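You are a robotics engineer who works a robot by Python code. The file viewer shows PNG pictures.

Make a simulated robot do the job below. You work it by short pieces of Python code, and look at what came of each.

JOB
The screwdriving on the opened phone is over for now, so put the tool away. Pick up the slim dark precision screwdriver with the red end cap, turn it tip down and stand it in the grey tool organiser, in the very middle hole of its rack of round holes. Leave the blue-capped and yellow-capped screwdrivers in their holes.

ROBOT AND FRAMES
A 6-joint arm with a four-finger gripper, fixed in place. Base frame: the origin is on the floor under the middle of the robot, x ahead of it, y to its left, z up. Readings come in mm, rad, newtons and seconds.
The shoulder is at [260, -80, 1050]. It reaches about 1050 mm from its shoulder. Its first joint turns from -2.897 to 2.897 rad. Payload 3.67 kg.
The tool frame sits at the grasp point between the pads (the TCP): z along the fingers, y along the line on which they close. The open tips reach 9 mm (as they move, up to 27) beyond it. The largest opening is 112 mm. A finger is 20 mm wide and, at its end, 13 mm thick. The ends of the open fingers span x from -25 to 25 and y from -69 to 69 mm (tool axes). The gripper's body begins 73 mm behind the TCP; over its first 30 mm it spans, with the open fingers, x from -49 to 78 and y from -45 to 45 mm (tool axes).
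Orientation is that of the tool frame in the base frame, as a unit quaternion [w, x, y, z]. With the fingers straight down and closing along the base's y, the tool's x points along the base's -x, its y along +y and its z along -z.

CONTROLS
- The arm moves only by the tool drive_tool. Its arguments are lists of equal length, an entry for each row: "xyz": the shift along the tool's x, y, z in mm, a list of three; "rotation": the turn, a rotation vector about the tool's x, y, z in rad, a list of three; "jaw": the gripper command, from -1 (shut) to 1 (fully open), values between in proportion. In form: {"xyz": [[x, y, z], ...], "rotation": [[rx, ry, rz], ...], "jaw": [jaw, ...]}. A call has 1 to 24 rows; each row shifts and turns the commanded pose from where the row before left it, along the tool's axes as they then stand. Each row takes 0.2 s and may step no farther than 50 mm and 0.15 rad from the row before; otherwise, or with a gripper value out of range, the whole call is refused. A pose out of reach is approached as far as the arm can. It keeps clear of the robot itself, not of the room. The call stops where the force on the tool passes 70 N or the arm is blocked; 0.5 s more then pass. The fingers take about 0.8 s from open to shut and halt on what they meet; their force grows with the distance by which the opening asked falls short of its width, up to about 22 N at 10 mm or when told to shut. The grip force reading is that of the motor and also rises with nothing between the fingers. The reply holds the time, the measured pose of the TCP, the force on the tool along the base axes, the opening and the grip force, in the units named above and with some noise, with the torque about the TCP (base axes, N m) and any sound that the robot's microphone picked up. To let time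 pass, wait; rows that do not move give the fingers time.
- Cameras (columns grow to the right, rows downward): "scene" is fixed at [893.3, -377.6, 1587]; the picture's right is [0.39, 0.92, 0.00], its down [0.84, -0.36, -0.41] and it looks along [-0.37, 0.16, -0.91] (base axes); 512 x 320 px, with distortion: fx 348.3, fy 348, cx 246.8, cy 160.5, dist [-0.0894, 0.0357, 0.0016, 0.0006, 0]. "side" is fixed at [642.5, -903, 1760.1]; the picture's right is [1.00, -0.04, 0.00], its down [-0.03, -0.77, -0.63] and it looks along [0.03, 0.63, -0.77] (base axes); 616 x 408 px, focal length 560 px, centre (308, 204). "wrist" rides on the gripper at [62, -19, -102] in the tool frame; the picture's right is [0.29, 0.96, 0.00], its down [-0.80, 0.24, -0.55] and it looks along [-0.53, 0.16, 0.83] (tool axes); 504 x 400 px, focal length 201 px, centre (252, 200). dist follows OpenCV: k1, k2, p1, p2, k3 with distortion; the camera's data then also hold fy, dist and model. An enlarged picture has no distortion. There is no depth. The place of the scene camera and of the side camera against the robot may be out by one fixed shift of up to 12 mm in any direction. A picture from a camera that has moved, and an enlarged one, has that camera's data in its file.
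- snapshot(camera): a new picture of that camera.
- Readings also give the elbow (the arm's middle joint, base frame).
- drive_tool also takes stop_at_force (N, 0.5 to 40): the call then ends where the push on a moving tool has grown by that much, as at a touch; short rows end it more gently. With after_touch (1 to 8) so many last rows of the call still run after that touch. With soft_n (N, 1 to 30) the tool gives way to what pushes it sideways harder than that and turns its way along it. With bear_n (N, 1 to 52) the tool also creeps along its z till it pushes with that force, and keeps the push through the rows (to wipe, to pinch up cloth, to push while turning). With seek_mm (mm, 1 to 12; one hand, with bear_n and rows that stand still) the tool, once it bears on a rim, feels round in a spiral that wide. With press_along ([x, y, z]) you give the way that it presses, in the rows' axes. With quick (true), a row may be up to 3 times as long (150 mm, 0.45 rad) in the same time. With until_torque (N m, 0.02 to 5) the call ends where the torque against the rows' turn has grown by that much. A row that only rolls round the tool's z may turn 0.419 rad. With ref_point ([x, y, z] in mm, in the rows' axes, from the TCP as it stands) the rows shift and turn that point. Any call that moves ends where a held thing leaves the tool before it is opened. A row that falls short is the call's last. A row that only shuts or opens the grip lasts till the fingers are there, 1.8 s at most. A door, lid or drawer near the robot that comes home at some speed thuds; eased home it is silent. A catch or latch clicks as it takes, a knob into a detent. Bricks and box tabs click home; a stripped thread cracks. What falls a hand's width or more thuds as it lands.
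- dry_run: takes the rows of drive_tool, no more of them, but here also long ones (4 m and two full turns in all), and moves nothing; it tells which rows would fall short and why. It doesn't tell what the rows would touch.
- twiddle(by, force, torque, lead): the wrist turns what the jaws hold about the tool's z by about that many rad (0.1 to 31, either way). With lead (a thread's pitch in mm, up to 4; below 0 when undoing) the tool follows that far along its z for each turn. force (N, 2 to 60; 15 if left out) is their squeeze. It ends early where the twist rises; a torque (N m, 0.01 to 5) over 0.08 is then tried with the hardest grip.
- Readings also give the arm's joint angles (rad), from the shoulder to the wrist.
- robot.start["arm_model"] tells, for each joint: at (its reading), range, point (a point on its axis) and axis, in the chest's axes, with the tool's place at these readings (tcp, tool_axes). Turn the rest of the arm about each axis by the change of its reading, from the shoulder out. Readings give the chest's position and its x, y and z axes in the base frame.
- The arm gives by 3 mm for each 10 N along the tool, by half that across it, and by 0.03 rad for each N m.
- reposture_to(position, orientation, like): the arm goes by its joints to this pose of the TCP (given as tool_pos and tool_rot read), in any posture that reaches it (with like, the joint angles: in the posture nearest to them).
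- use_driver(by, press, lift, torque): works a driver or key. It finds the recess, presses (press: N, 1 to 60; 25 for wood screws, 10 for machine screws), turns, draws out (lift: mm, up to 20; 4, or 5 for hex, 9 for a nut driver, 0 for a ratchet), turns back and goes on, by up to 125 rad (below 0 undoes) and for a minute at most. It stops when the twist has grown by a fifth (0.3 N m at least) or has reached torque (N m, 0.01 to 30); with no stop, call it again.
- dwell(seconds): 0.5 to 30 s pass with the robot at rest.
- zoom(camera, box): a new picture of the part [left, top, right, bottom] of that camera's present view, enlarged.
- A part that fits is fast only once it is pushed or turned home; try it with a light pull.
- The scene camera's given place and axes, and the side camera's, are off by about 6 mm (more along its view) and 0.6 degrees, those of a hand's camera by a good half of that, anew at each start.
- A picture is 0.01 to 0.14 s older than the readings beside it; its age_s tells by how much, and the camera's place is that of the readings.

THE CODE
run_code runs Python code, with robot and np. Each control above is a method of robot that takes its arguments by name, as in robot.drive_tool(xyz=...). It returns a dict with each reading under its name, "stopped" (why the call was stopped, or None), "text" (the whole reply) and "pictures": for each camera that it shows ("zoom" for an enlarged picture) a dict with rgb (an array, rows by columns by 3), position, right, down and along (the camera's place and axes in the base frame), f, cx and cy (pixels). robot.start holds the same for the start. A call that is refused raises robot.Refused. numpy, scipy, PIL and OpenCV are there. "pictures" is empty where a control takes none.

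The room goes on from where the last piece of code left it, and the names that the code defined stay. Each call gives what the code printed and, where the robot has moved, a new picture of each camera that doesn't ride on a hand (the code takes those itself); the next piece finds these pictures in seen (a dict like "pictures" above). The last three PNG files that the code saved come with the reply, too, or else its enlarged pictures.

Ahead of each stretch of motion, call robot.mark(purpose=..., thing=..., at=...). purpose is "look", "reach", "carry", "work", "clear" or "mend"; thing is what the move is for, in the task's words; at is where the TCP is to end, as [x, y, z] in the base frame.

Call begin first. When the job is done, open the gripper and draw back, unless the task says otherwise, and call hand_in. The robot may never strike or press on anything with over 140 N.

Request:
begin()

```text
The code runs in /workdir/runs/start0.
time_s: 0.0
tool_pos: [446.3, -438.5, 999.7]
tool_rot: [-0.001, 0.0, 1.0, 0.001]
wrist_force: [-0.3, 0.3, -0.6]
wrist_torque: [0.0, 0.02, 0.02]
finger_gap: 112.0
gripper_force: 0.0
joint angles: [0.918, 0.129, 0.0, 2.194, 0.002, 0.819, -0.918]
elbow: [316.8, -156.7, 1463.8]
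chest position: [260.8, -2.5, 1049.8]
chest axes: [[1.0, -0.0002, -0.0012], [0.0002, 1.0, 0.0012], [0.0012, -0.0012, 1.0]]
at 0 s; pictures: scene, side
```

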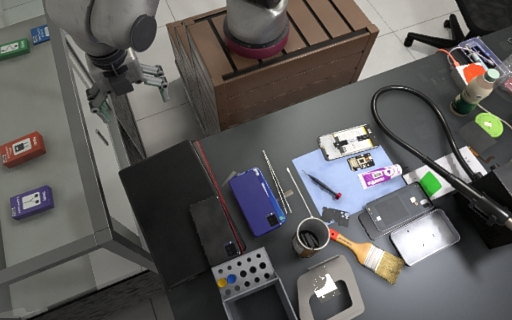

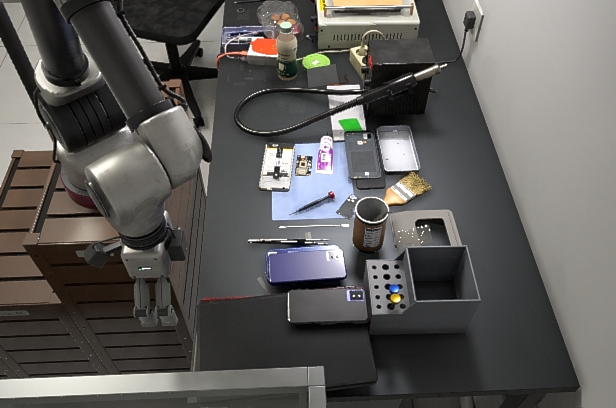

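```python
import numpy as np, json
from PIL import Image
print(robot.start.keys())
for k,v in robot.start.items():
    if k not in('pictures',): print(k, v)
for c,p in robot.start['pictures'].items():
    print(c,{k:v for k,v in p.items() if k!='rgb'})
z1=robot.zoom(camera='side',box=[355,235,485,345])
z2=robot.zoom(camera='side',box=[270,170,360,230])
z3=robot.zoom(camera='scene',box=[200,235,310,320])
for z in (z1,z2,z3):
    p=z['pictures']['zoom']; print({k:v for k,v in p.items() if k!='rgb'},p['rgb'].shape)
```

```text
dict_keys(['stopped', 'text', 'time_s', 'tool_pos', 'tool_rot', 'wrist_force', 'wrist_torque', 'finger_gap', 'gripper_force', 'joint angles', 'elbow', 'chest position', 'chest axes', 'pictures', 'arm_model'])
stopped None
text time_s: 0.0
tool_pos: [446.3, -438.5, 999.7]
tool_rot: [-0.001, 0.0, 1.0, 0.001]
wrist_force: [-0.3, 0.3, -0.6]
wrist_torque: [0.0, 0.02, 0.02]
finger_gap: 112.0
gripper_force: 0.0
joint angles: [0.918, 0.129, 0.0, 2.194, 0.002, 0.819, -0.918]
elbow: [316.8, -156.7, 1463.8]
chest position: [260.8, -2.5, 1049.8]
chest axes: [[1.0, -0.0002, -0.0012], [0.0002, 1.0, 0.0012], [0.0012, -0.0012, 1.0]]
time_s 0.0
tool_pos [446.3, -438.5, 999.7]
tool_rot [-0.001, 0.0, 1.0, 0.001]
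wrist_force [-0.3, 0.3, -0.6]
wrist_torque [0.0, 0.02, 0.02]
finger_gap 112.0
gripper_force 0.0
joint angles [0.918, 0.129, 0.0, 2.194, 0.002, 0.819, -0.918]
elbow [316.8, -156.7, 1463.8]
chest position [260.8, -2.5, 1049.8]
chest axes [[1.0, -0.0002, -0.0012], [0.0002, 1.0, 0.0012], [0.0012, -0.0012, 1.0]]
arm_model {'at': [0.91787, 0.12881, 0.0, 2.19318, 0.00122, 0.81926, -0.91892], 'range': [[-2.86234, 2.86234], [-1.46608, 2.05949], [0.0, 0.0], [0.03491, 2.56563], [-2.86234, 2.86234], [-2.00713, 2.00713], [-3.00197, 3.00197]], 'point': [[-1.1, -78.9, -148.8], [-1.3, -78.8, 1.2], [8.5, -91.6, 127.3], [55.4, -153.1, 416.7], [125.5, -244.7, 364.0], [184.4, -435.2, 189.8], [184.6, -435.3, 119.8]], 'axis': [[0.0012, -0.0012, -1.0], [0.7943, 0.6075, 0.0003], [0.0, 0.0, 0.0], [0.7943, 0.6075, 0.0003], [0.4448, -0.5814, -0.6813], [0.7949, 0.6068, 0.0012], [0.0022, -0.0009, -1.0]], 'slides': [False, False, False, False, False, False, False], 'tcp': [184.9, -435.5, -46.7], 'tool_axes': [[-1.0, 0.0, -0.0022], [0.0, 1.0, -0.0009], [0.0022, -0.0009, -1.0]]}
scene {'position': array([ 893.3, -377.6, 1587. ]), 'right': array([0.3915, 0.9202, 0.    ]), 'down': array([ 0.8408, -0.3577, -0.4063]), 'along': array([-0.3739,  0.1591, -0.9137]), 'f': 348.3, 'cx': 246.8, 'cy': 160.5, 'fy': 348.0, 'dist': array([-0.0894,  0.0357,  0.0016,  0.0006,  0.    ]), 'model': 'radial', 'age_s': 0.034}
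wrist {'position': array([ 383.6, -456.9, 1102.3]), 'right': array([-0.2879,  0.9576,  0.0012]), 'down': array([0.7976, 0.2391, 0.5538]), 'along': array([ 0.5301,  0.1604, -0.8326]), 'f': 200.6, 'cx': 252.0, 'cy': 200.0, 'age_s': 0.034}
side {'position': array([ 642.5, -903. , 1760.1]), 'right': array([ 0.9991, -0.0426,  0.    ]), 'down': array([-0.0329, -0.7722, -0.6345]), 'along': array([ 0.027 ,  0.6339, -0.7729]), 'f': 560.5, 'cx': 308.0, 'cy': 204.0, 'age_s': 0.034}
{'position': array([ 642.5, -903. , 1760.1]), 'right': array([ 0.9991, -0.0426,  0.    ]), 'down': array([-0.0329, -0.7722, -0.6345]), 'along': array([ 0.027 ,  0.6339, -0.7729]), 'f': 2078.9, 'cx': -107.4, 'cy': -115.0, 'age_s': 0.034} (408, 616, 3)
{'position': array([ 642.5, -903. , 1760.1]), 'right': array([ 0.9991, -0.0426,  0.    ]), 'down': array([-0.0329, -0.7722, -0.6345]), 'along': array([ 0.027 ,  0.6339, -0.7729]), 'f': 3811.3, 'cx': 260.4, 'cy': 231.2, 'age_s': 0.034} (408, 616, 3)
{'position': array([ 893.3, -377.6, 1587. ]), 'right': array([0.3915, 0.9202, 0.    ]), 'down': array([ 0.8408, -0.3577, -0.4063]), 'along': array([-0.3739,  0.1591, -0.9137]), 'f': 1270.6, 'cx': 225.5, 'cy': -273.1, 'age_s': 0.034} (320, 512, 3)
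at 0 s; pictures: 002_zoom.png, 003_zoom.png, 004_zoom.png
```

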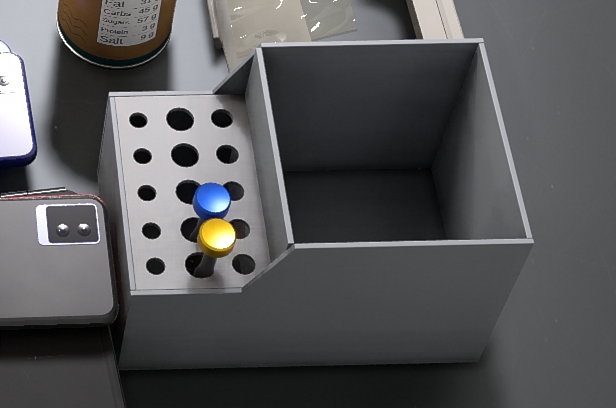

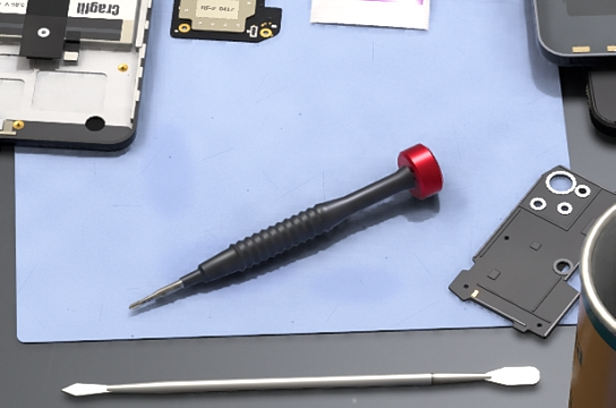

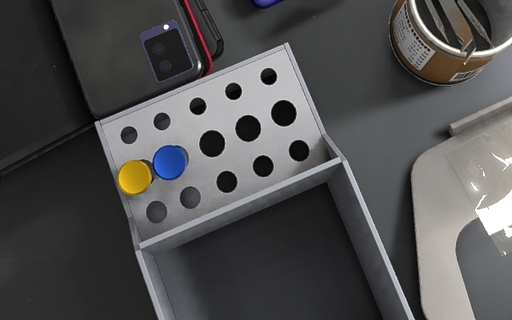

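```python
import cv2
from scipy.spatial.transform import Rotation as Rot
def ray(p,u,v):
    if 'dist' in p and p.get('dist') is not None:
        K=np.array([[p['f'],0,p['cx']],[0,p.get('fy',p['f']),p['cy']],[0,0,1]])
        x,y=cv2.undistortPoints(np.array([[[u,v]]],float),K,np.array(p['dist']))[0,0]
    else:
        x=(u-p['cx'])/p['f']; y=(v-p['cy'])/p['f']
    d=x*np.array(p['right'])+y*np.array(p['down'])+np.array(p['along'])
    return np.array(p['position'],float), d/np.linalg.norm(d)
def tri(*rs):
    A=np.zeros((3,3));b=np.zeros(3)
    for o,d in rs:
        M=np.eye(3)-np.outer(d,d);A+=M;b+=M@o
    x=np.linalg.solve(A,b)
    return x,[round(float(np.linalg.norm(np.cross(x-o,d))),2) for o,d in rs]
def onz(p,u,v,z):
    o,d=ray(p,u,v);return o+d*(z-o[2])/d[2]
def proj(p,X):
    d=np.array(X)-p['position'];z=d@p['along']
    return np.array([p['cx']+p['f']*(d@p['right'])/z,p['cy']+p['f']*(d@p['down'])/z])
def zoom(cam,box): return robot.zoom(camera=cam,box=box)['pictures']['zoom']
def save(p,name,s=2):
    a=p['rgb'] if isinstance(p,dict) else p
    Image.fromarray(a).resize((int(a.shape[1]*s),int(a.shape[0]*s)),Image.BICUBIC).save(name)
np.set_printoptions(precision=3,suppress=True)
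S_rack=z1['pictures']['zoom'];S_sd=z2['pictures']['zoom'];C_rack=z3['pictures']['zoom']
C_sd=zoom('scene',[282,160,362,210])
W0=robot.snapshot(camera='wrist')['pictures']['wrist']
save(C_sd,'a.png');save(S_sd,'b.png');save(W0,'c.png')
print({k:v for k,v in C_sd.items() if k!='rgb'})
```

```text
{'position': array([ 893.3, -377.6, 1587. ]), 'right': array([0.392, 0.92 , 0.   ]), 'down': array([ 0.841, -0.358, -0.406]), 'along': array([-0.374,  0.159, -0.914]), 'f': 2197.6, 'cx': -222.3, 'cy': 4.0, 'age_s': 0.034}
at 0 s; pictures: a.png, b.png, c.png
```

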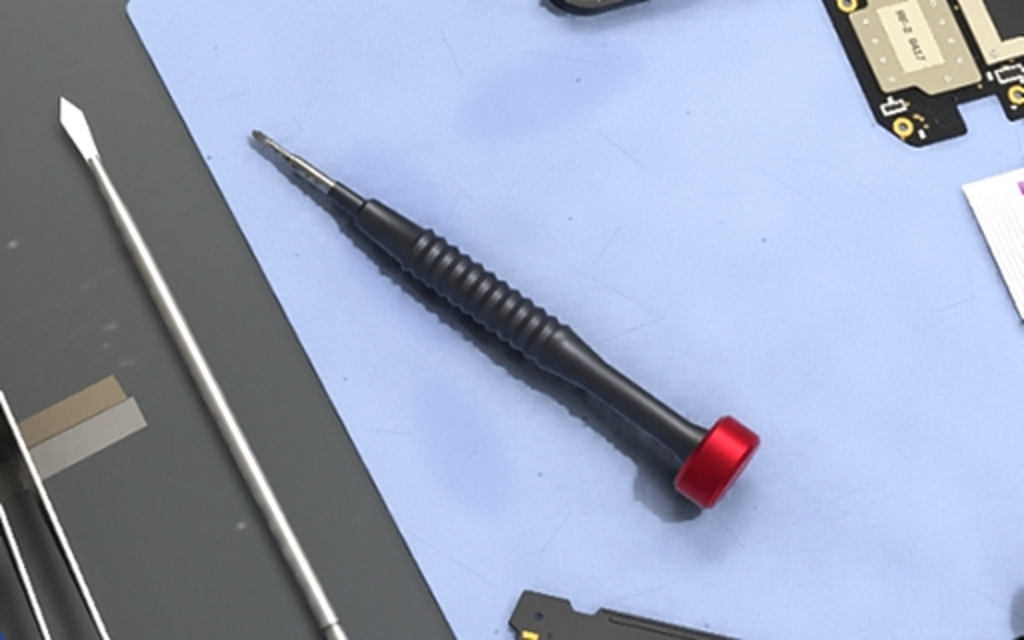

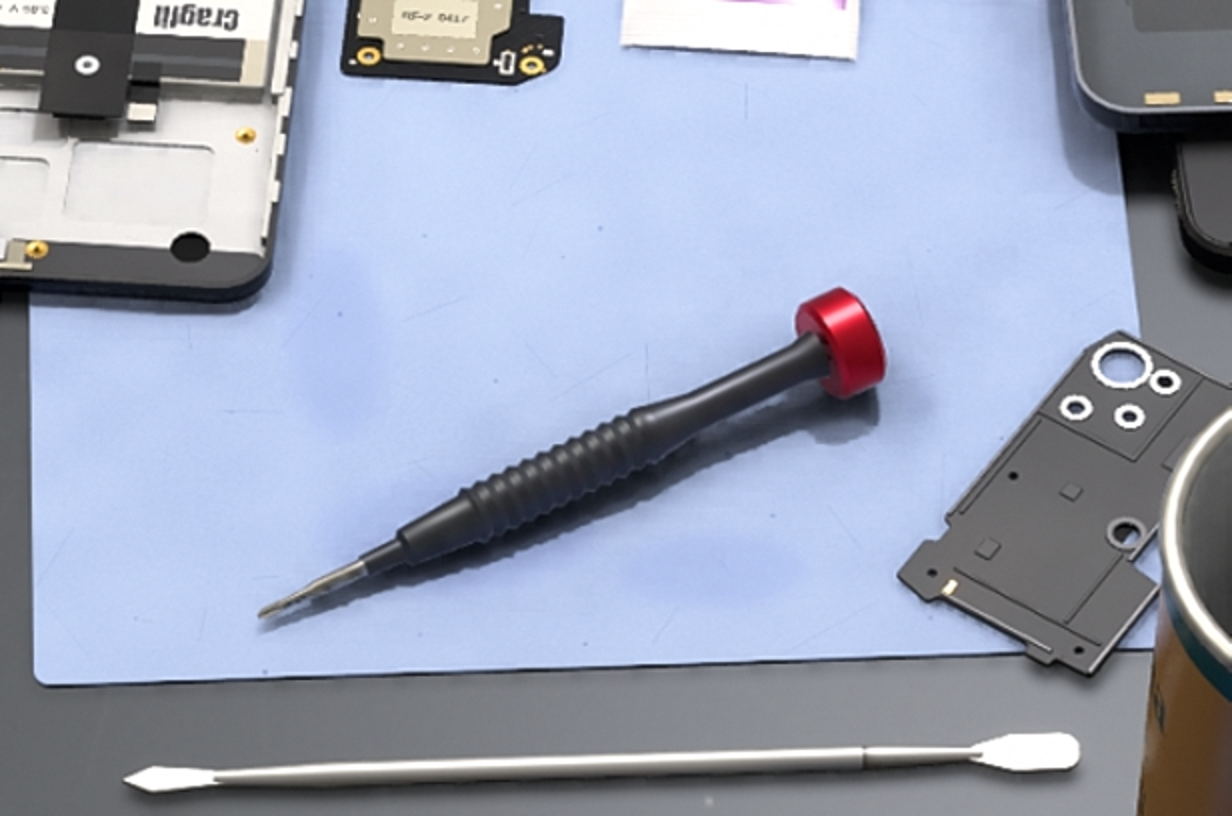

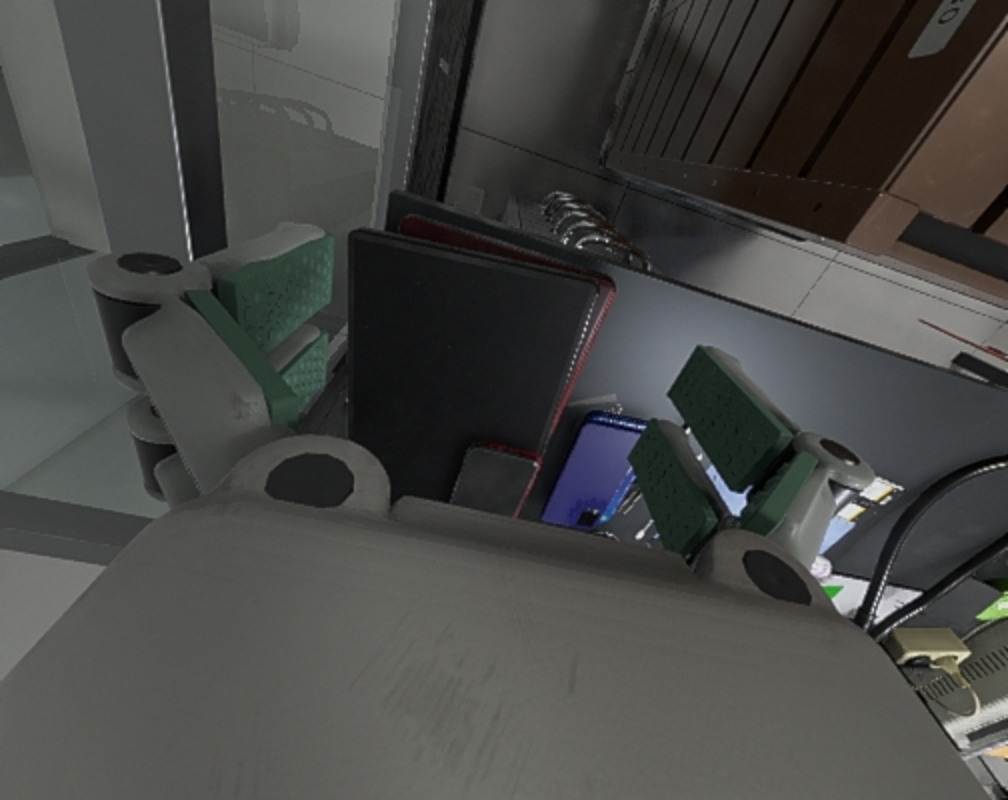

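```python
def T(pa,a,pb,b,s=1):
    return tri(ray(pa,a[0]/s,a[1]/s),ray(pb,b[0]/s,b[1]/s))
for n,a,b in [('tip',(254,134),(260,614)),('shaft/hold',(334,188),(364,566)),('handle start',(364,210),(404,546)),('cap c',(718,462),(842,342)),('gold',(903,127),(532,64)),('spudger',(62,97),(123,779)),('matcorner',(126,5),(36,685)),('tube corner',(963,186),(621,44))]:
    print(n,*T(C_sd,a,S_sd,b,2))
hs={'00':((268,76),(138,120)),'01':((283,113),(180,119)),'02':((299,150),(221,118)),'10':((233,91),(142,156)),'11':((248,128),(185,155)),'12':((263,166),(227,154)),'20':((198,106),(146,193)),'21':((211,143),(190,192)),'30':((162,121),(151,230)),'40':((129,135),(155,266)),'42':((156,212),(244,264)),'blue':((169,162),(212,198)),'yellow':((134,177),(217,236)),
'c_far_left':((288,43),(109,93)),'c_near_left':((96,122),(130,293)),'wall far':((343,160),(259,44)),'wall near':((138,250),(291,246))}
for n,(a,b) in hs.items(): print(n,*T(C_rack,a,S_rack,b))
G1=zoom('side',[70,200,250,340]);G2=zoom('scene',[60,30,200,140])
save(G1,'a.png');save(G2,'b.png');save(S_rack,'c.png')
```

```text
tip [ 633.656 -111.601  755.875] [1.51, 1.51]
shaft/hold [ 651.143 -102.432  756.665] [1.21, 1.21]
handle start [658.055 -99.366 757.797] [1.28, 1.28]
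cap c [734.254 -61.863 763.226] [1.01, 1.01]
gold [684.442  11.237 755.743] [1.29, 1.29]
spudger [ 610.258 -143.637  753.826] [1.44, 1.44]
matcorner [ 595.872 -121.618  751.428] [1.5, 1.5]
tube corner [700.474  16.139 755.046] [1.16, 1.16]
00 [ 797.627 -310.162  835.059] [0.55, 0.55]
01 [ 819.807 -310.612  835.253] [0.58, 0.58]
02 [ 841.648 -310.46   834.557] [0.59, 0.59]
10 [ 797.285 -331.985  834.443] [0.64, 0.64]
11 [ 819.558 -332.269  834.514] [0.46, 0.46]
12 [ 841.572 -332.633  834.518] [0.55, 0.55]
20 [ 796.922 -353.643  833.477] [0.7, 0.7]
21 [ 818.987 -354.842  835.189] [0.36, 0.36]
30 [ 796.676 -375.742  834.288] [0.64, 0.64]
40 [ 796.327 -395.836  833.502] [0.65, 0.65]
42 [ 840.638 -397.003  834.483] [0.38, 0.38]
blue [ 822.575 -380.296  871.499] [0.52, 0.52]
yellow [ 822.267 -400.417  869.647] [0.36, 0.36]
c_far_left [ 784.616 -291.558  833.348] [0.73, 0.73]
c_near_left [ 782.204 -410.489  833.641] [0.82, 0.82]
wall far [ 858.248 -294.999  879.216] [0.76, 0.76]
wall near [ 856.428 -411.086  875.753] [0.97, 0.97]
at 0 s; pictures: a.png, b.png, c.png
```

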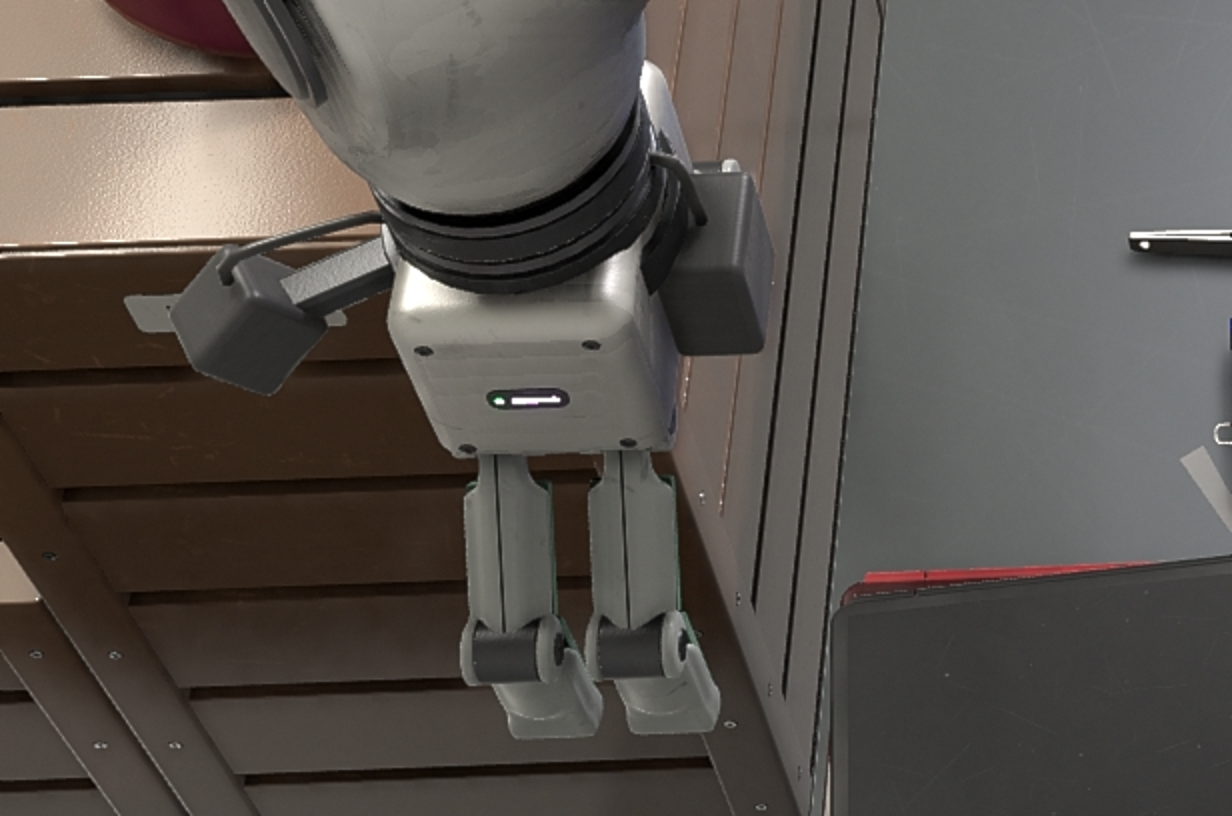

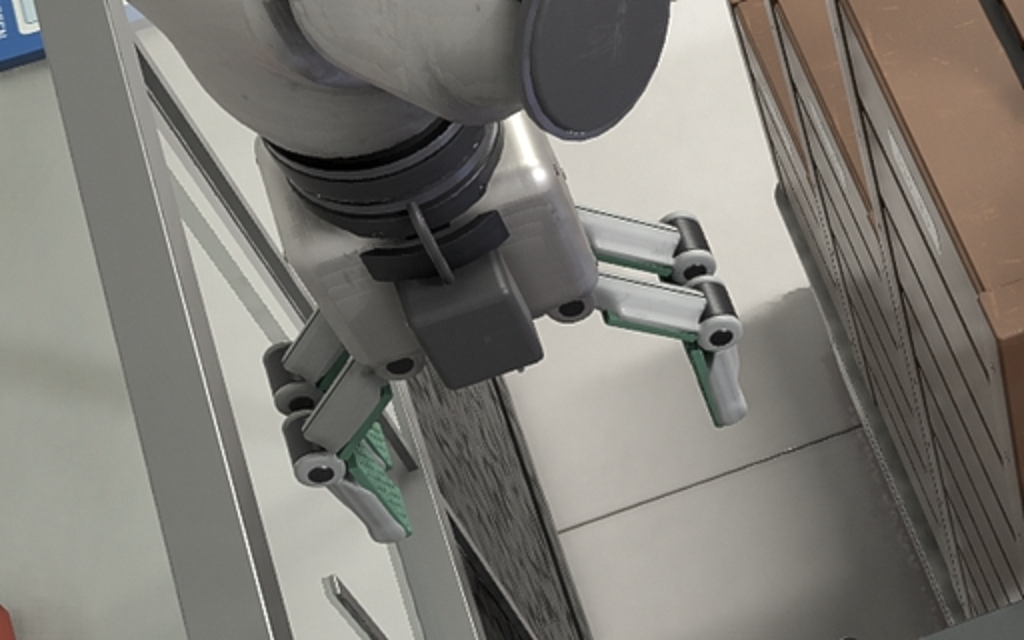

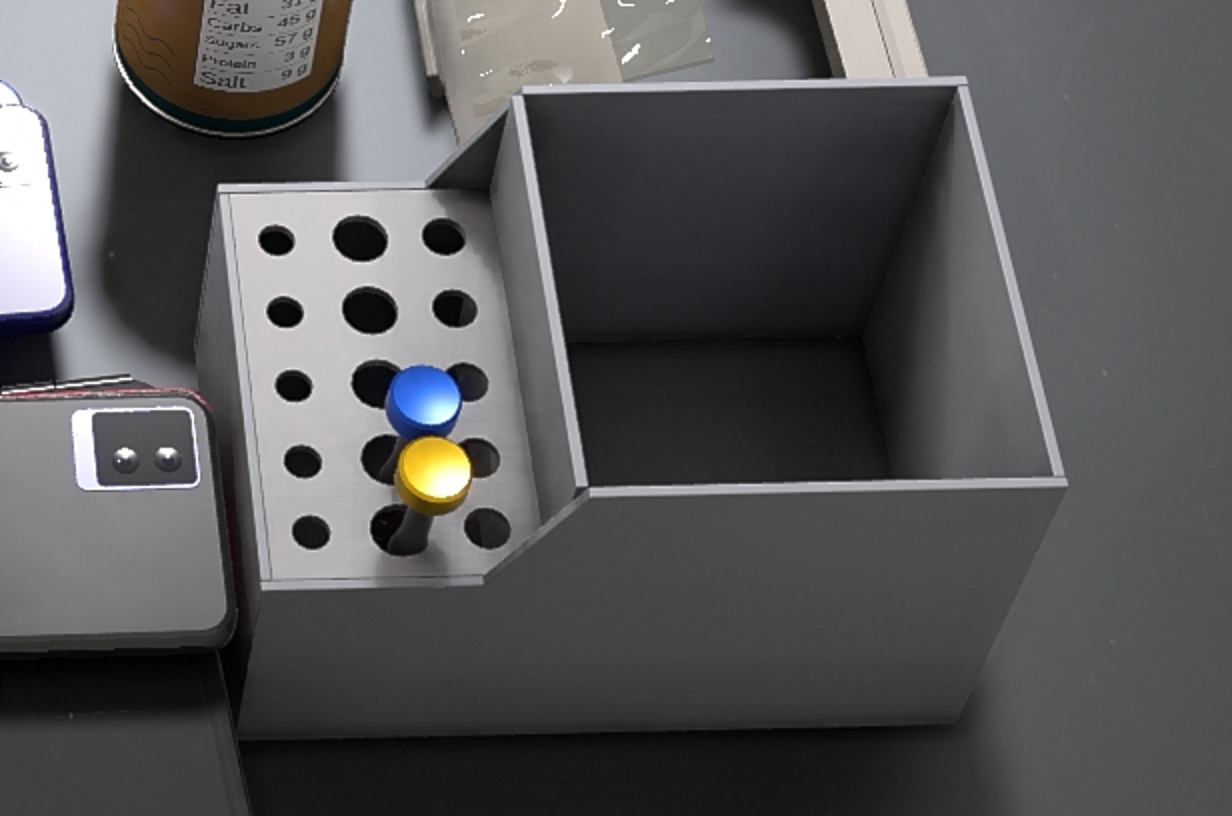

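```python
S_can=zoom('side',[320,180,425,260]);C_can=zoom('scene',[270,205,360,265])
S_ph=zoom('side',[255,230,390,335]);C_ph=zoom('scene',[180,160,300,275])
save(S_can,'a.png');save(C_can,'b.png')
im=Image.new('RGB',(616+512,408));im.paste(Image.fromarray(S_ph['rgb']),(0,0));im.paste(Image.fromarray(C_ph['rgb']),(616,0));im.save('c.png')
am=robot.start['arm_model'];CP=np.array(robot.start['chest position']);CA=np.array(robot.start['chest axes']).T
q0=np.array(am['at']);AX=np.array(am['axis']);PT=np.array(am['point']);RG=np.array(am['range'])
def fk(q,pts=False):
    R=np.eye(3);t=np.zeros(3);P=[]
    for i in range(7):
        P.append(CP+CA@(R@PT[i]+t))
        if np.linalg.norm(AX[i])<.5: continue
        Ri=Rot.from_rotvec(AX[i]/np.linalg.norm(AX[i])*(q[i]-q0[i])).as_matrix()
        t=t+R@(PT[i]-Ri@PT[i]);R=R@Ri
    p=CP+CA@(R@np.array(am['tcp'])+t);Rt=CA@R@np.array(am['tool_axes']).T
    return (p,Rt,np.array(P)) if pts else (p,Rt)
from scipy.optimize import least_squares
idx=[0,1,3,4,5,6]
def ik(p,R,qs):
    def f(x):
        q=np.zeros(7);q[idx]=x;pp,RR=fk(q)
        return np.r_[pp-p,300*Rot.from_matrix(RR@R.T).as_rotvec()]
    s=least_squares(f,np.array(qs)[idx]);q=np.zeros(7);q[idx]=s.x
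    return q,np.linalg.norm(s.fun)
def Rxz(x,z):
    z=np.array(z,float);z/=np.linalg.norm(z);x=np.array(x,float);x-=z*(x@z);x/=np.linalg.norm(x)
    return np.c_[x,np.cross(z,x),z]
def az(d): return np.array([np.cos(np.radians(d)),np.sin(np.radians(d)),0])
print(fk(q0,True))
for sgn in (1,-1):
    for j7 in (2,-2,0):
        print('pick',sgn,*ik(np.array([748,-55,785]),Rxz(sgn*az(26.3),[0,0,-1]),[0,.5,0,2,0,.6,j7]))
    for a in (-30,-40,-50):
        for seed in ([.3,.5,0,2,0,-1,2.5*(sgn>0)],[.3,.5,0,2,2.7,1,0]):
            q,e=ik(np.array([819,-354,882])-20*az(a),Rxz([0,0,sgn],az(a)+[0,0,-.075]),seed)
            print('place',sgn,a,q,round(e,2),fk(q,True)[2][[3,5]].round().tolist())
```

```text
(array([ 445.557, -437.981, 1002.356]), array([[-1.   ,  0.   ,  0.001],
       [ 0.   ,  1.   ,  0.   ],
       [-0.001,  0.   , -1.   ]]), array([[ 259.506,  -81.221,  900.907],
       [ 259.486,  -81.301, 1050.907],
       [ 269.434,  -94.254, 1176.98 ],
       [ 316.669, -156.111, 1466.25 ],
       [ 386.688, -247.662, 1413.356],
       [ 445.341, -437.965, 1238.856],
       [ 445.457, -437.981, 1168.856]]))
pick 1 [-0.195  0.691  0.     2.051 -0.     0.4    2.877] 1.2462209908932067e-13
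pick 1 [-0.195  0.691  0.     2.051 -0.     0.4   -3.406] 1.8306208069991534e-13
pick 1 [-0.195  0.691  0.     2.051 -0.     0.4    2.877] 2.6078055362189497e-13
place 1 -30 [ 0.224  0.92   0.     2.274  0.298 -1.546  3.157] 0.0 [[612.0, -162.0, 1276.0], [597.0, -226.0, 900.0]]
place 1 -30 [ 0.593  0.916  0.     2.318  3.072  1.588 -0.006] 0.0 [[559.0, -283.0, 1277.0], [597.0, -226.0, 900.0]]
place 1 -40 [ 0.135  0.922  0.     2.194  0.564 -1.474  3.128] 0.0 [[618.0, -130.0, 1275.0], [623.0, -190.0, 900.0]]
place 1 -40 [0.467 0.91  0.    2.342 3.371 1.603 0.025] 0.0 [[580.0, -243.0, 1279.0], [623.0, -190.0, 900.0]]
place 1 -50 [ 0.073  0.926  0.     2.092  0.81  -1.41   3.052] 0.0 [[621.0, -108.0, 1274.0], [654.0, -158.0, 900.0]]
place 1 -50 [0.34  0.906 0.    2.329 3.672 1.576 0.047] 0.0 [[597.0, -201.0, 1281.0], [655.0, -158.0, 900.0]]
pick -1 [-0.195  0.691  0.     2.051 -0.     0.4   -0.264] 1.5577687870831676e-13
pick -1 [-0.195  0.691  0.     2.051 -0.     0.4   -0.264] 3.083175220232331e-13
pick -1 [-0.195  0.691  0.     2.051 -0.     0.4   -0.264] 3.1126592947370124e-13
place -1 -30 [ 0.224  0.919  0.     2.274  0.298 -1.546  0.015] 0.0 [[612.0, -162.0, 1276.0], [597.0, -226.0, 900.0]]
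place -1 -30 [ 0.593  0.916  0.     2.318  3.072  1.588 -3.148] 0.0 [[559.0, -283.0, 1277.0], [597.0, -226.0, 900.0]]
place -1 -40 [ 0.135  0.921  0.     2.194  0.564 -1.474 -0.014] 0.0 [[618.0, -130.0, 1275.0], [623.0, -190.0, 900.0]]
place -1 -40 [ 0.467  0.91   0.     2.342  3.372  1.603 -3.117] 0.0 [[580.0, -243.0, 1280.0], [623.0, -190.0, 900.0]]
place -1 -50 [ 0.073  0.925  0.     2.092  0.81  -1.41  -0.09 ] 0.0 [[621.0, -108.0, 1274.0], [655.0, -158.0, 900.0]]
place -1 -50 [ 0.073  0.925  0.     2.092  0.81  -1.41  -0.09 ] 0.0 [[621.0, -108.0, 1274.0], [655.0, -158.0, 900.0]]
at 0 s; pictures: a.png, b.png, c.png
```

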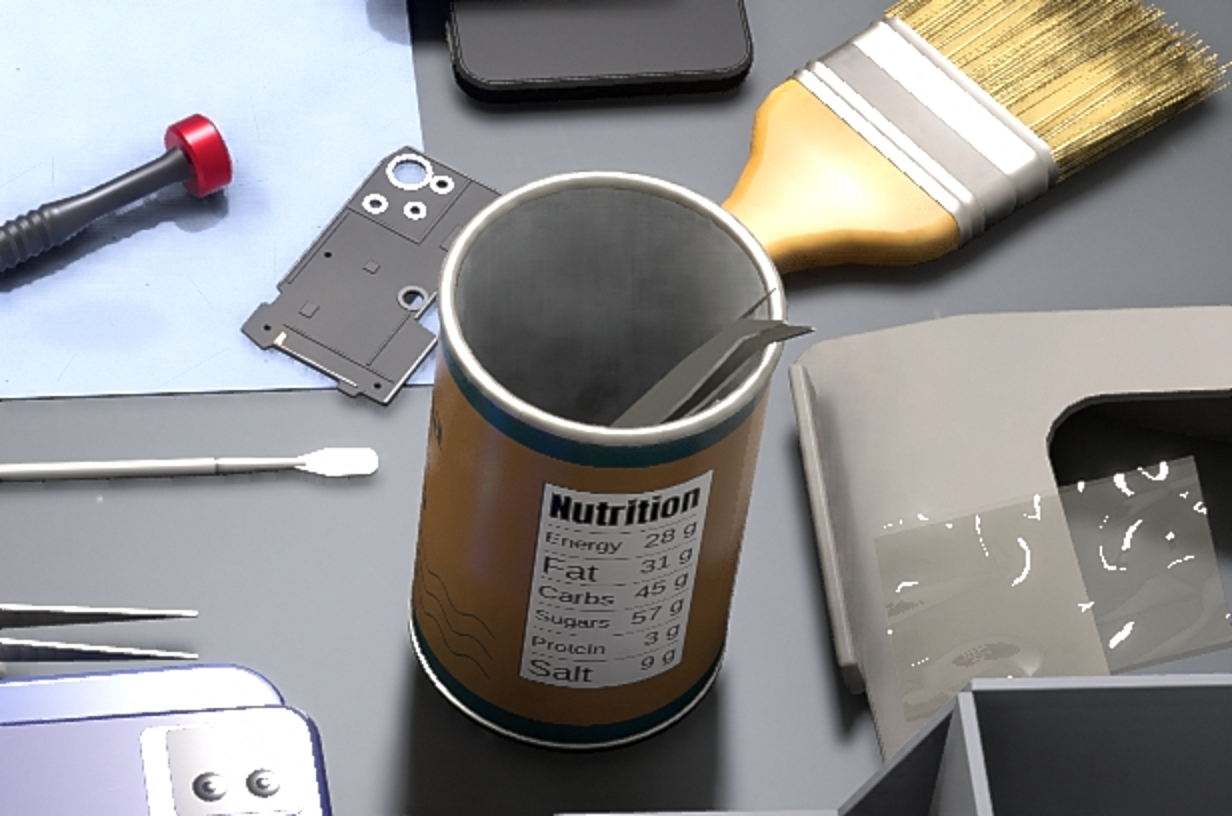

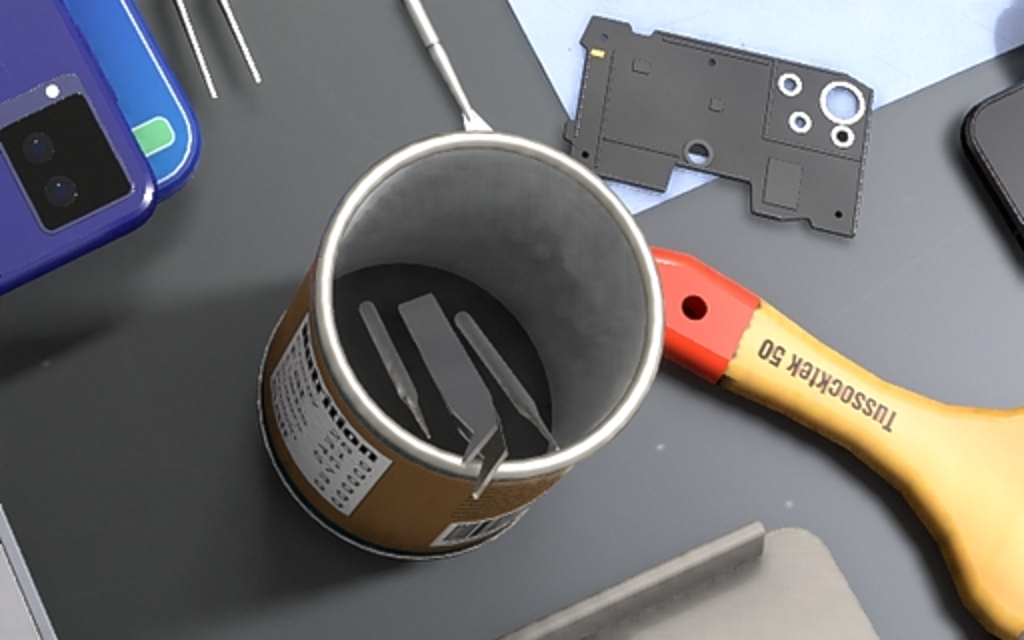

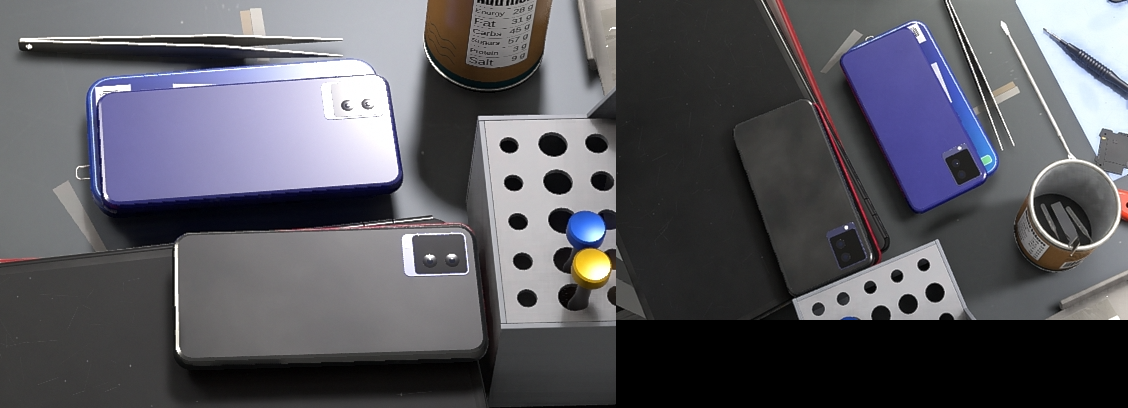

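```python
print('can top',*T(C_can,(488,304),S_can,(613,307),2))
print('tweez',*T(C_can,(476,497),S_can,(815,329),2))
print('blue phone lens',*T(C_can,(60,190),S_can,(262,782),2))
print('black phone lens',*T(C_ph,(848-616,250),S_ph,(451,259)))
print('can r',175/2/S_can['f']*np.linalg.norm(np.array([795,-195,860])-S_can['position']))
# gripper features seen in both
print('box corner',*T(G2,(452,390),G1,(762,350),2))
print('knuckle',*T(G2,(320,473),G1,(682,650),2))
print('tip outer corner',*T(G2,(385,541),G1,(712,731),2))
for y in(-450,-460,-470):
    for uv in [(172,315),(268,394),(325,328),(225,250),(185,360)]:
        o,d=ray(G1,uv[0]/2,uv[1]/2);X=o+d*(y-o[1])/d[1];print(y,uv,(X-np.array(robot.start['tool_pos']))*[-1,1,-1])
print(proj(G1,W0['position'])*2, proj(G1,robot.start['tool_pos'])*2,proj(G2,robot.start['tool_pos'])*2)
save(zoom('side',[0,0,300,340]),'a.png');save(zoom('scene',[30,0,330,170]),'b.png');save(zoom('side',[210,20,480,200]),'c.png')
```

```text
can top [ 805.391 -189.159  862.658] [0.61, 0.61]
tweez [ 839.972 -214.206  885.308] [0.4, 0.4]
blue phone lens [ 734.102 -244.203  778.212] [0.91, 0.91]
black phone lens [ 763.135 -359.462  812.002] [1.66, 1.66]
can r 35.364028264591454
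box corner [ 486.321 -448.702 1087.282] [1.28, 1.28]
knuckle [ 463.639 -504.132 1039.987] [0.7, 0.7]
tip outer corner [ 461.796 -500.678  990.587] [0.8, 0.8]
-450 (172, 315) [  96.096  -11.5   -114.742]
-450 (268, 394) [ 83.437 -11.5   -79.487]
-450 (325, 328) [  62.027  -11.5   -107.087]
-450 (225, 250) [  76.105  -11.5   -140.204]
-450 (185, 360) [ 98.833 -11.5   -95.595]
-460 (172, 315) [  89.644  -21.5   -128.995]
-460 (268, 394) [ 77.264 -21.5   -94.518]
-460 (325, 328) [  56.326  -21.5   -121.509]
-460 (225, 250) [  70.094  -21.5   -153.895]
-460 (185, 360) [  92.32   -21.5   -110.271]
-470 (172, 315) [  83.192  -31.5   -143.247]
-470 (268, 394) [  71.091  -31.5   -109.549]
-470 (325, 328) [  50.626  -31.5   -135.931]
-470 (225, 250) [  64.083  -31.5   -167.586]
-470 (185, 360) [  85.807  -31.5   -124.946]
[321.895 362.548] [674.583 508.623] [536.405 432.244]
at 0 s; pictures: a.png, b.png, c.png
```

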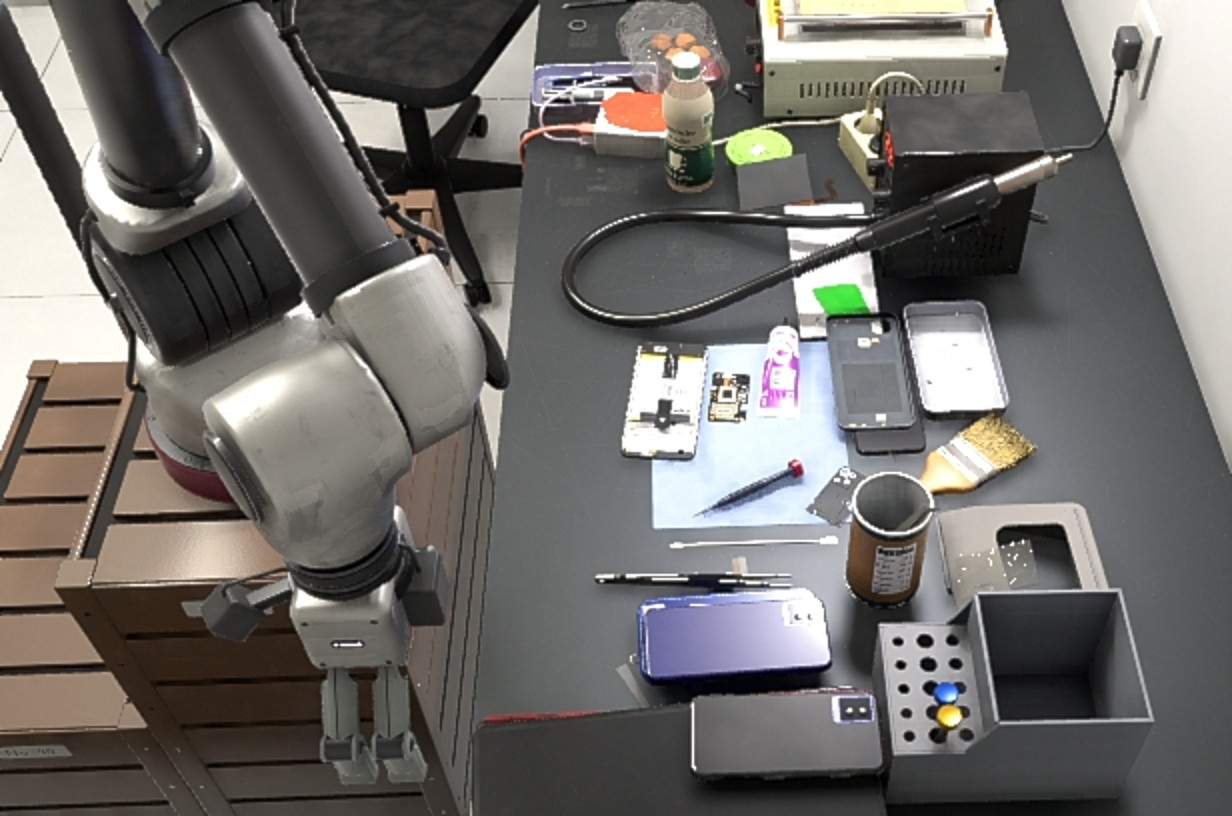

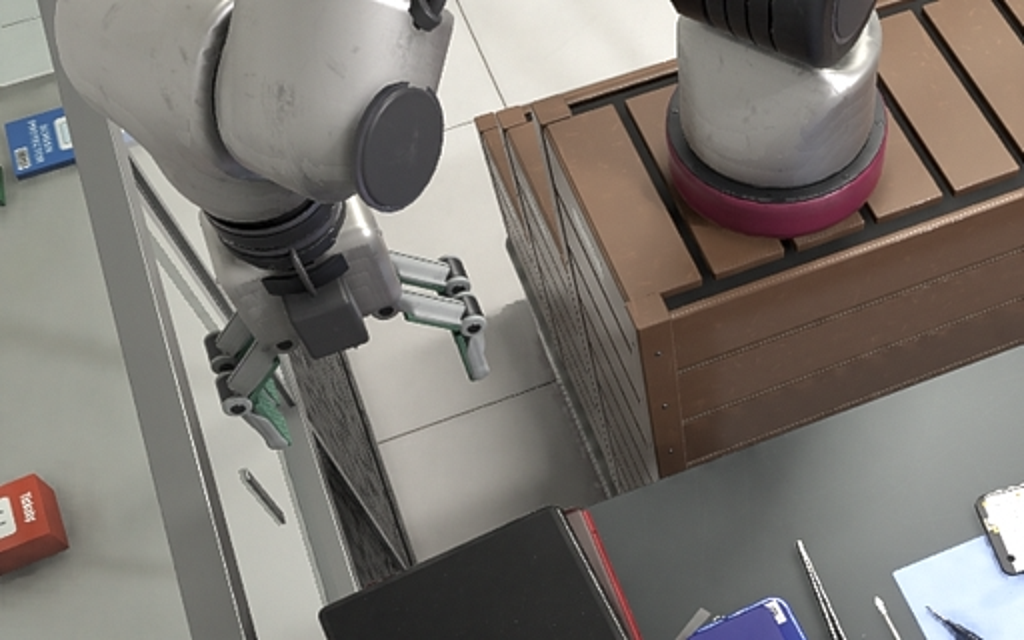

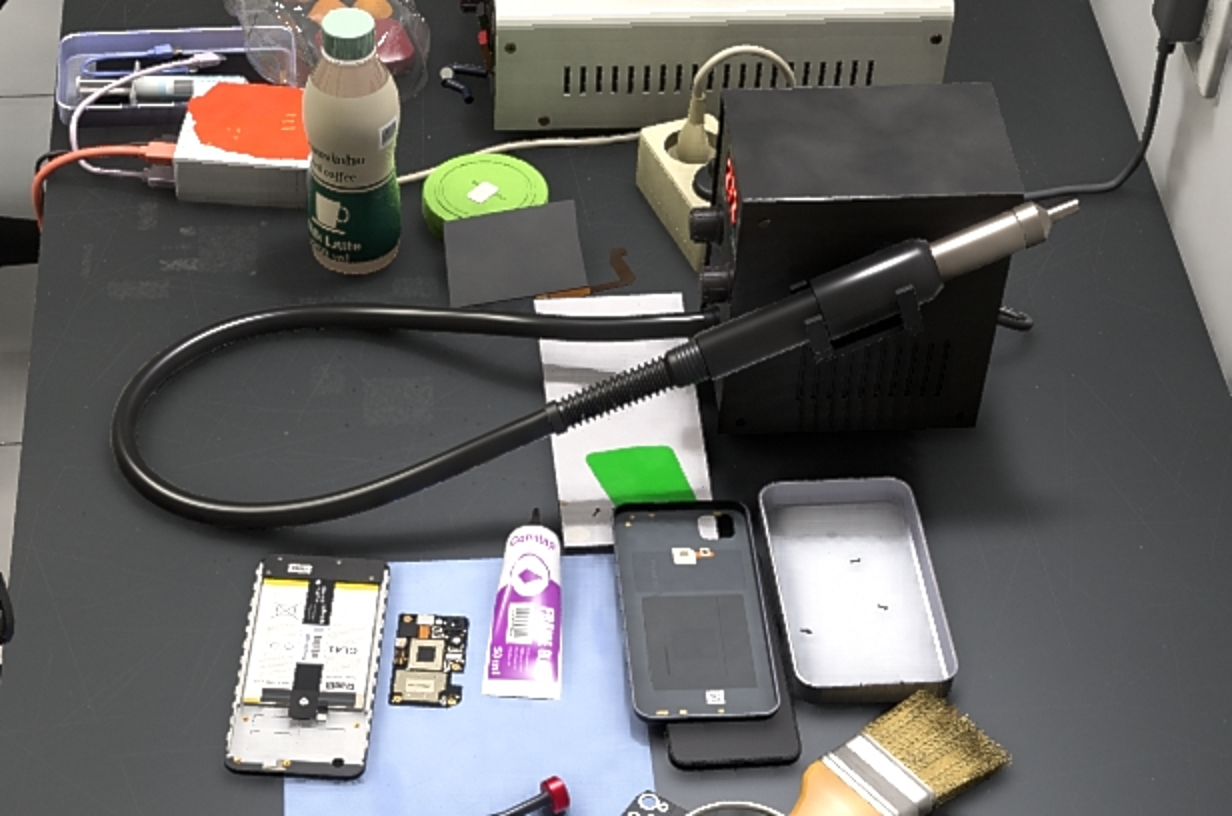

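```python
def Rq(q): return Rot.from_quat([q[1],q[2],q[3],q[0]]).as_matrix()
def qR(R):
    x,y,z,w=Rot.from_matrix(R).as_quat();return [float(w),float(x),float(y),float(z)]
def pose(r): return np.array(r['tool_pos'],float),Rq(r['tool_rot'])
def rows(p0,R0,poses,jaws):
    X=[];W=[]
    for p,R in poses:
        X.append((R0.T@(p-p0)).round(3).tolist());W.append(Rot.from_matrix(R0.T@R).as_rotvec().round(5).tolist());p0,R0=p,R
    if np.isscalar(jaws): jaws=[jaws]*len(X)
    return dict(xyz=X,rotation=W,jaw=[float(j) for j in jaws])
def ease(n):
    t=np.arange(1,n+1)/n;return 3*t**2-2*t**3
def line(p0,R0,p1,R1,n,e=True):
    w=Rot.from_matrix(R1@R0.T).as_rotvec()
    return [(p0+s*(p1-p0),Rot.from_rotvec(w*s).as_matrix()@R0) for s in (ease(n) if e else np.arange(1,n+1)/n)]
def jaw(mm): return mm/56-1
p0,R0=pose(robot.start)
Rg=Rxz(-az(26.3),[0,0,-1]);ph=np.array([734.3+5,-61.9-1,845])+16*az(26.3)
rw=rows(p0,R0,line(p0,R0,ph,Rg,18),1+(jaw(36)-1)*ease(18))
print(robot.dry_run(**rw)['text'])
robot.mark(purpose='reach',thing='precision screwdriver with the red end cap',at=[float(ph[0]),float(ph[1]),785.])
r1=robot.drive_tool(**rw);print(r1['text'],ph)
cmd=(ph,Rg)
W1=robot.snapshot(camera='wrist')['pictures']['wrist']
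W1z=zoom('wrist',[150,40,340,200])
save(W1,'a.png');save(W1z,'b.png')
```

```text
every row is in reach
time_s: 4.8
tool_pos: [754.3, -54.0, 846.0]
tool_rot: [-0.002, -0.226, 0.974, -0.001]
wrist_force: [-0.1, 0.1, -0.3]
wrist_torque: [0.02, -0.01, -0.04]
finger_gap: 35.3
gripper_force: 0.2
joint angles: [-0.194, 0.565, 0.0, 2.035, -0.005, 0.543, -0.258]
elbow: [514.3, -30.1, 1386.1]
joints allow a turn about the tool's z of: [3.142, -2.618]
chest position: [261.9, -0.2, 1049.4]
chest axes: [[1.0, 0.0, -0.0016], [0.0, 1.0, 0.0002], [0.0016, -0.0002, 1.0]] [753.644 -55.811 845.   ]
at 5 s; pictures: scene, side, a.png, b.png
```

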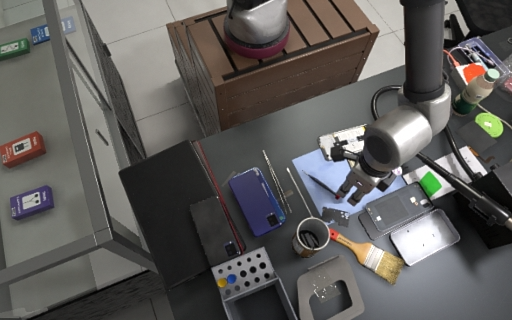

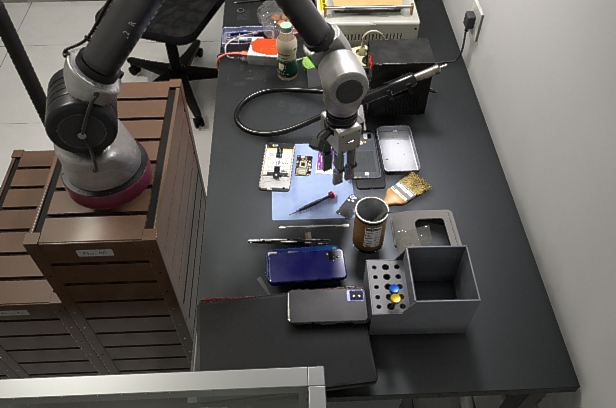

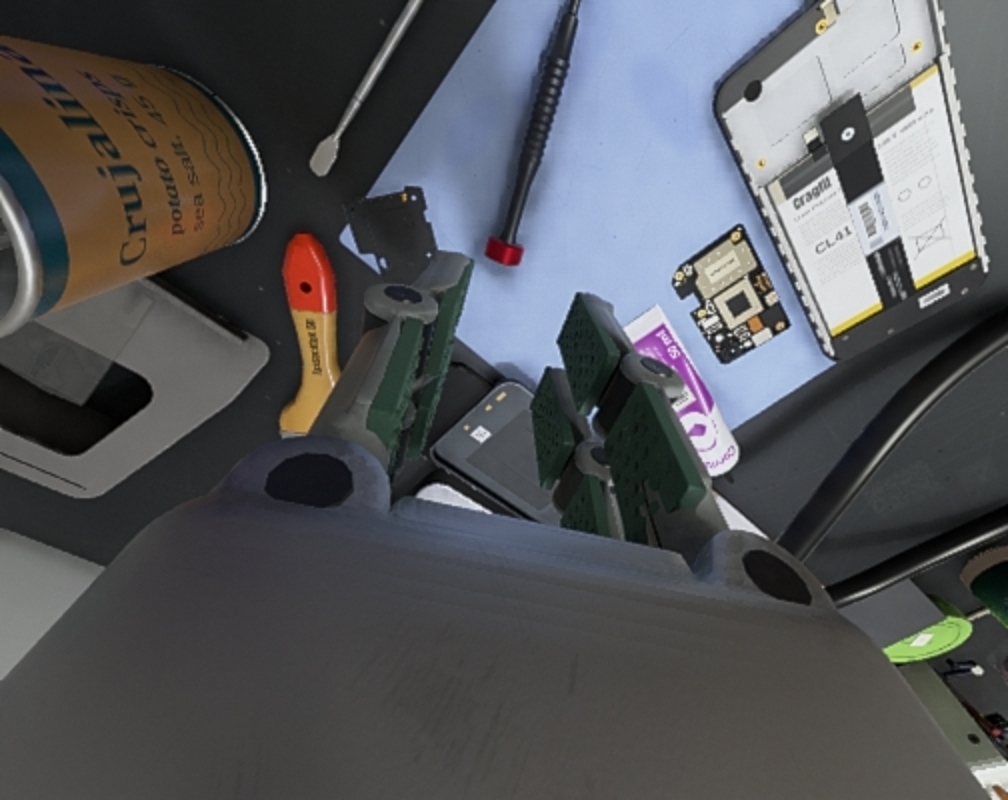

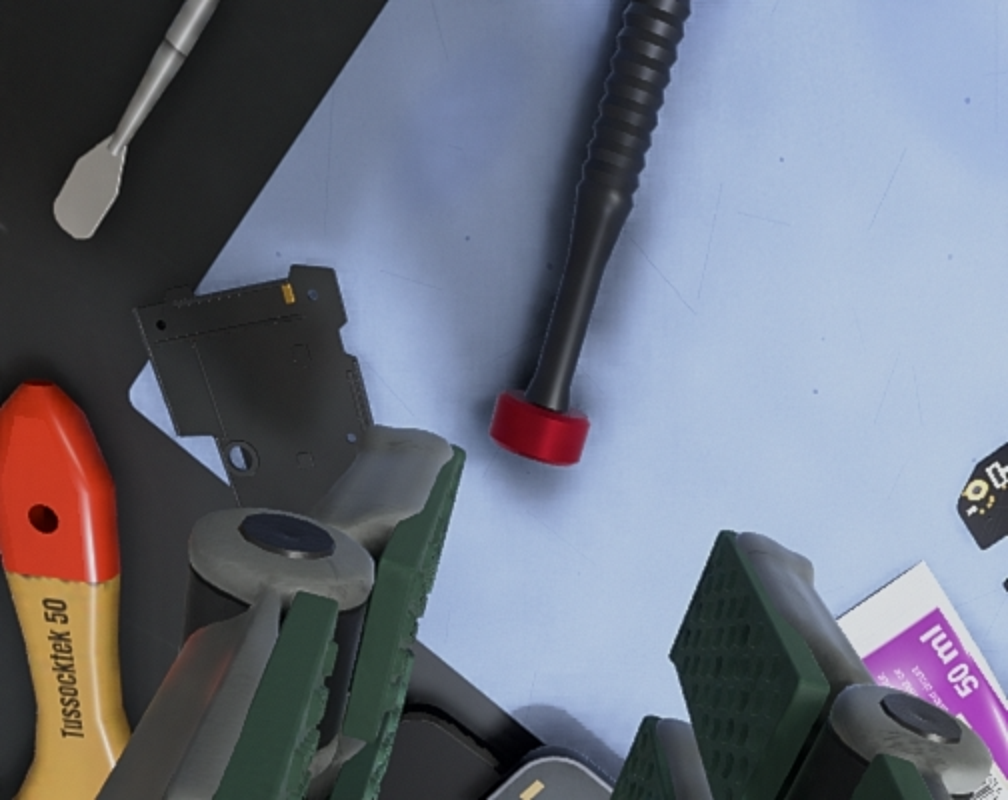

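```python
p1,R1=pose(r1)
for t,uv in [((25,-17.65,27),(465,450)),((25,17.65,27),(720,531)),((5,17.65,27),(670,655)),((-5,17.65,27),(645,717))]:
    print(t,uv,proj(W1z,p1+R1@np.array(t))*2, R1.T@(onz(W1z,uv[0]/2,uv[1]/2,p1[2]-27)-p1))
for z in (755,760,765):
    print(z,onz(W1z,539/2,428/2,z),onz(W1z,659/2,0,z-5))
C1=zoom('scene',[300,160,385,215]);S1=zoom('side',[285,145,385,215])
save(C1,'a.png');save(S1,'b.png');W1y=zoom('wrist',[215,110,315,190]);save(W1y,'c.png')
```

```text
(25, -17.65, 27) (465, 450) [466.087 470.193] [ 27.352 -18.399  27.138]
(25, 17.65, 27) (720, 531) [724.07 547.77] [26.929 16.301 27.1  ]
(5, 17.65, 27) (670, 655) [670.208 677.672] [ 8.324 16.366 27.019]
(-5, 17.65, 27) (645, 717) [646.158 735.674] [-2.059 16.403 26.974]
755 [740.332 -67.41  755.   ] [681.575 -96.474 750.   ]
760 [739.484 -68.208 760.   ] [682.228 -96.52  755.   ]
765 [738.635 -69.006 765.   ] [682.881 -96.566 760.   ]
at 5 s; pictures: a.png, b.png, c.png
```

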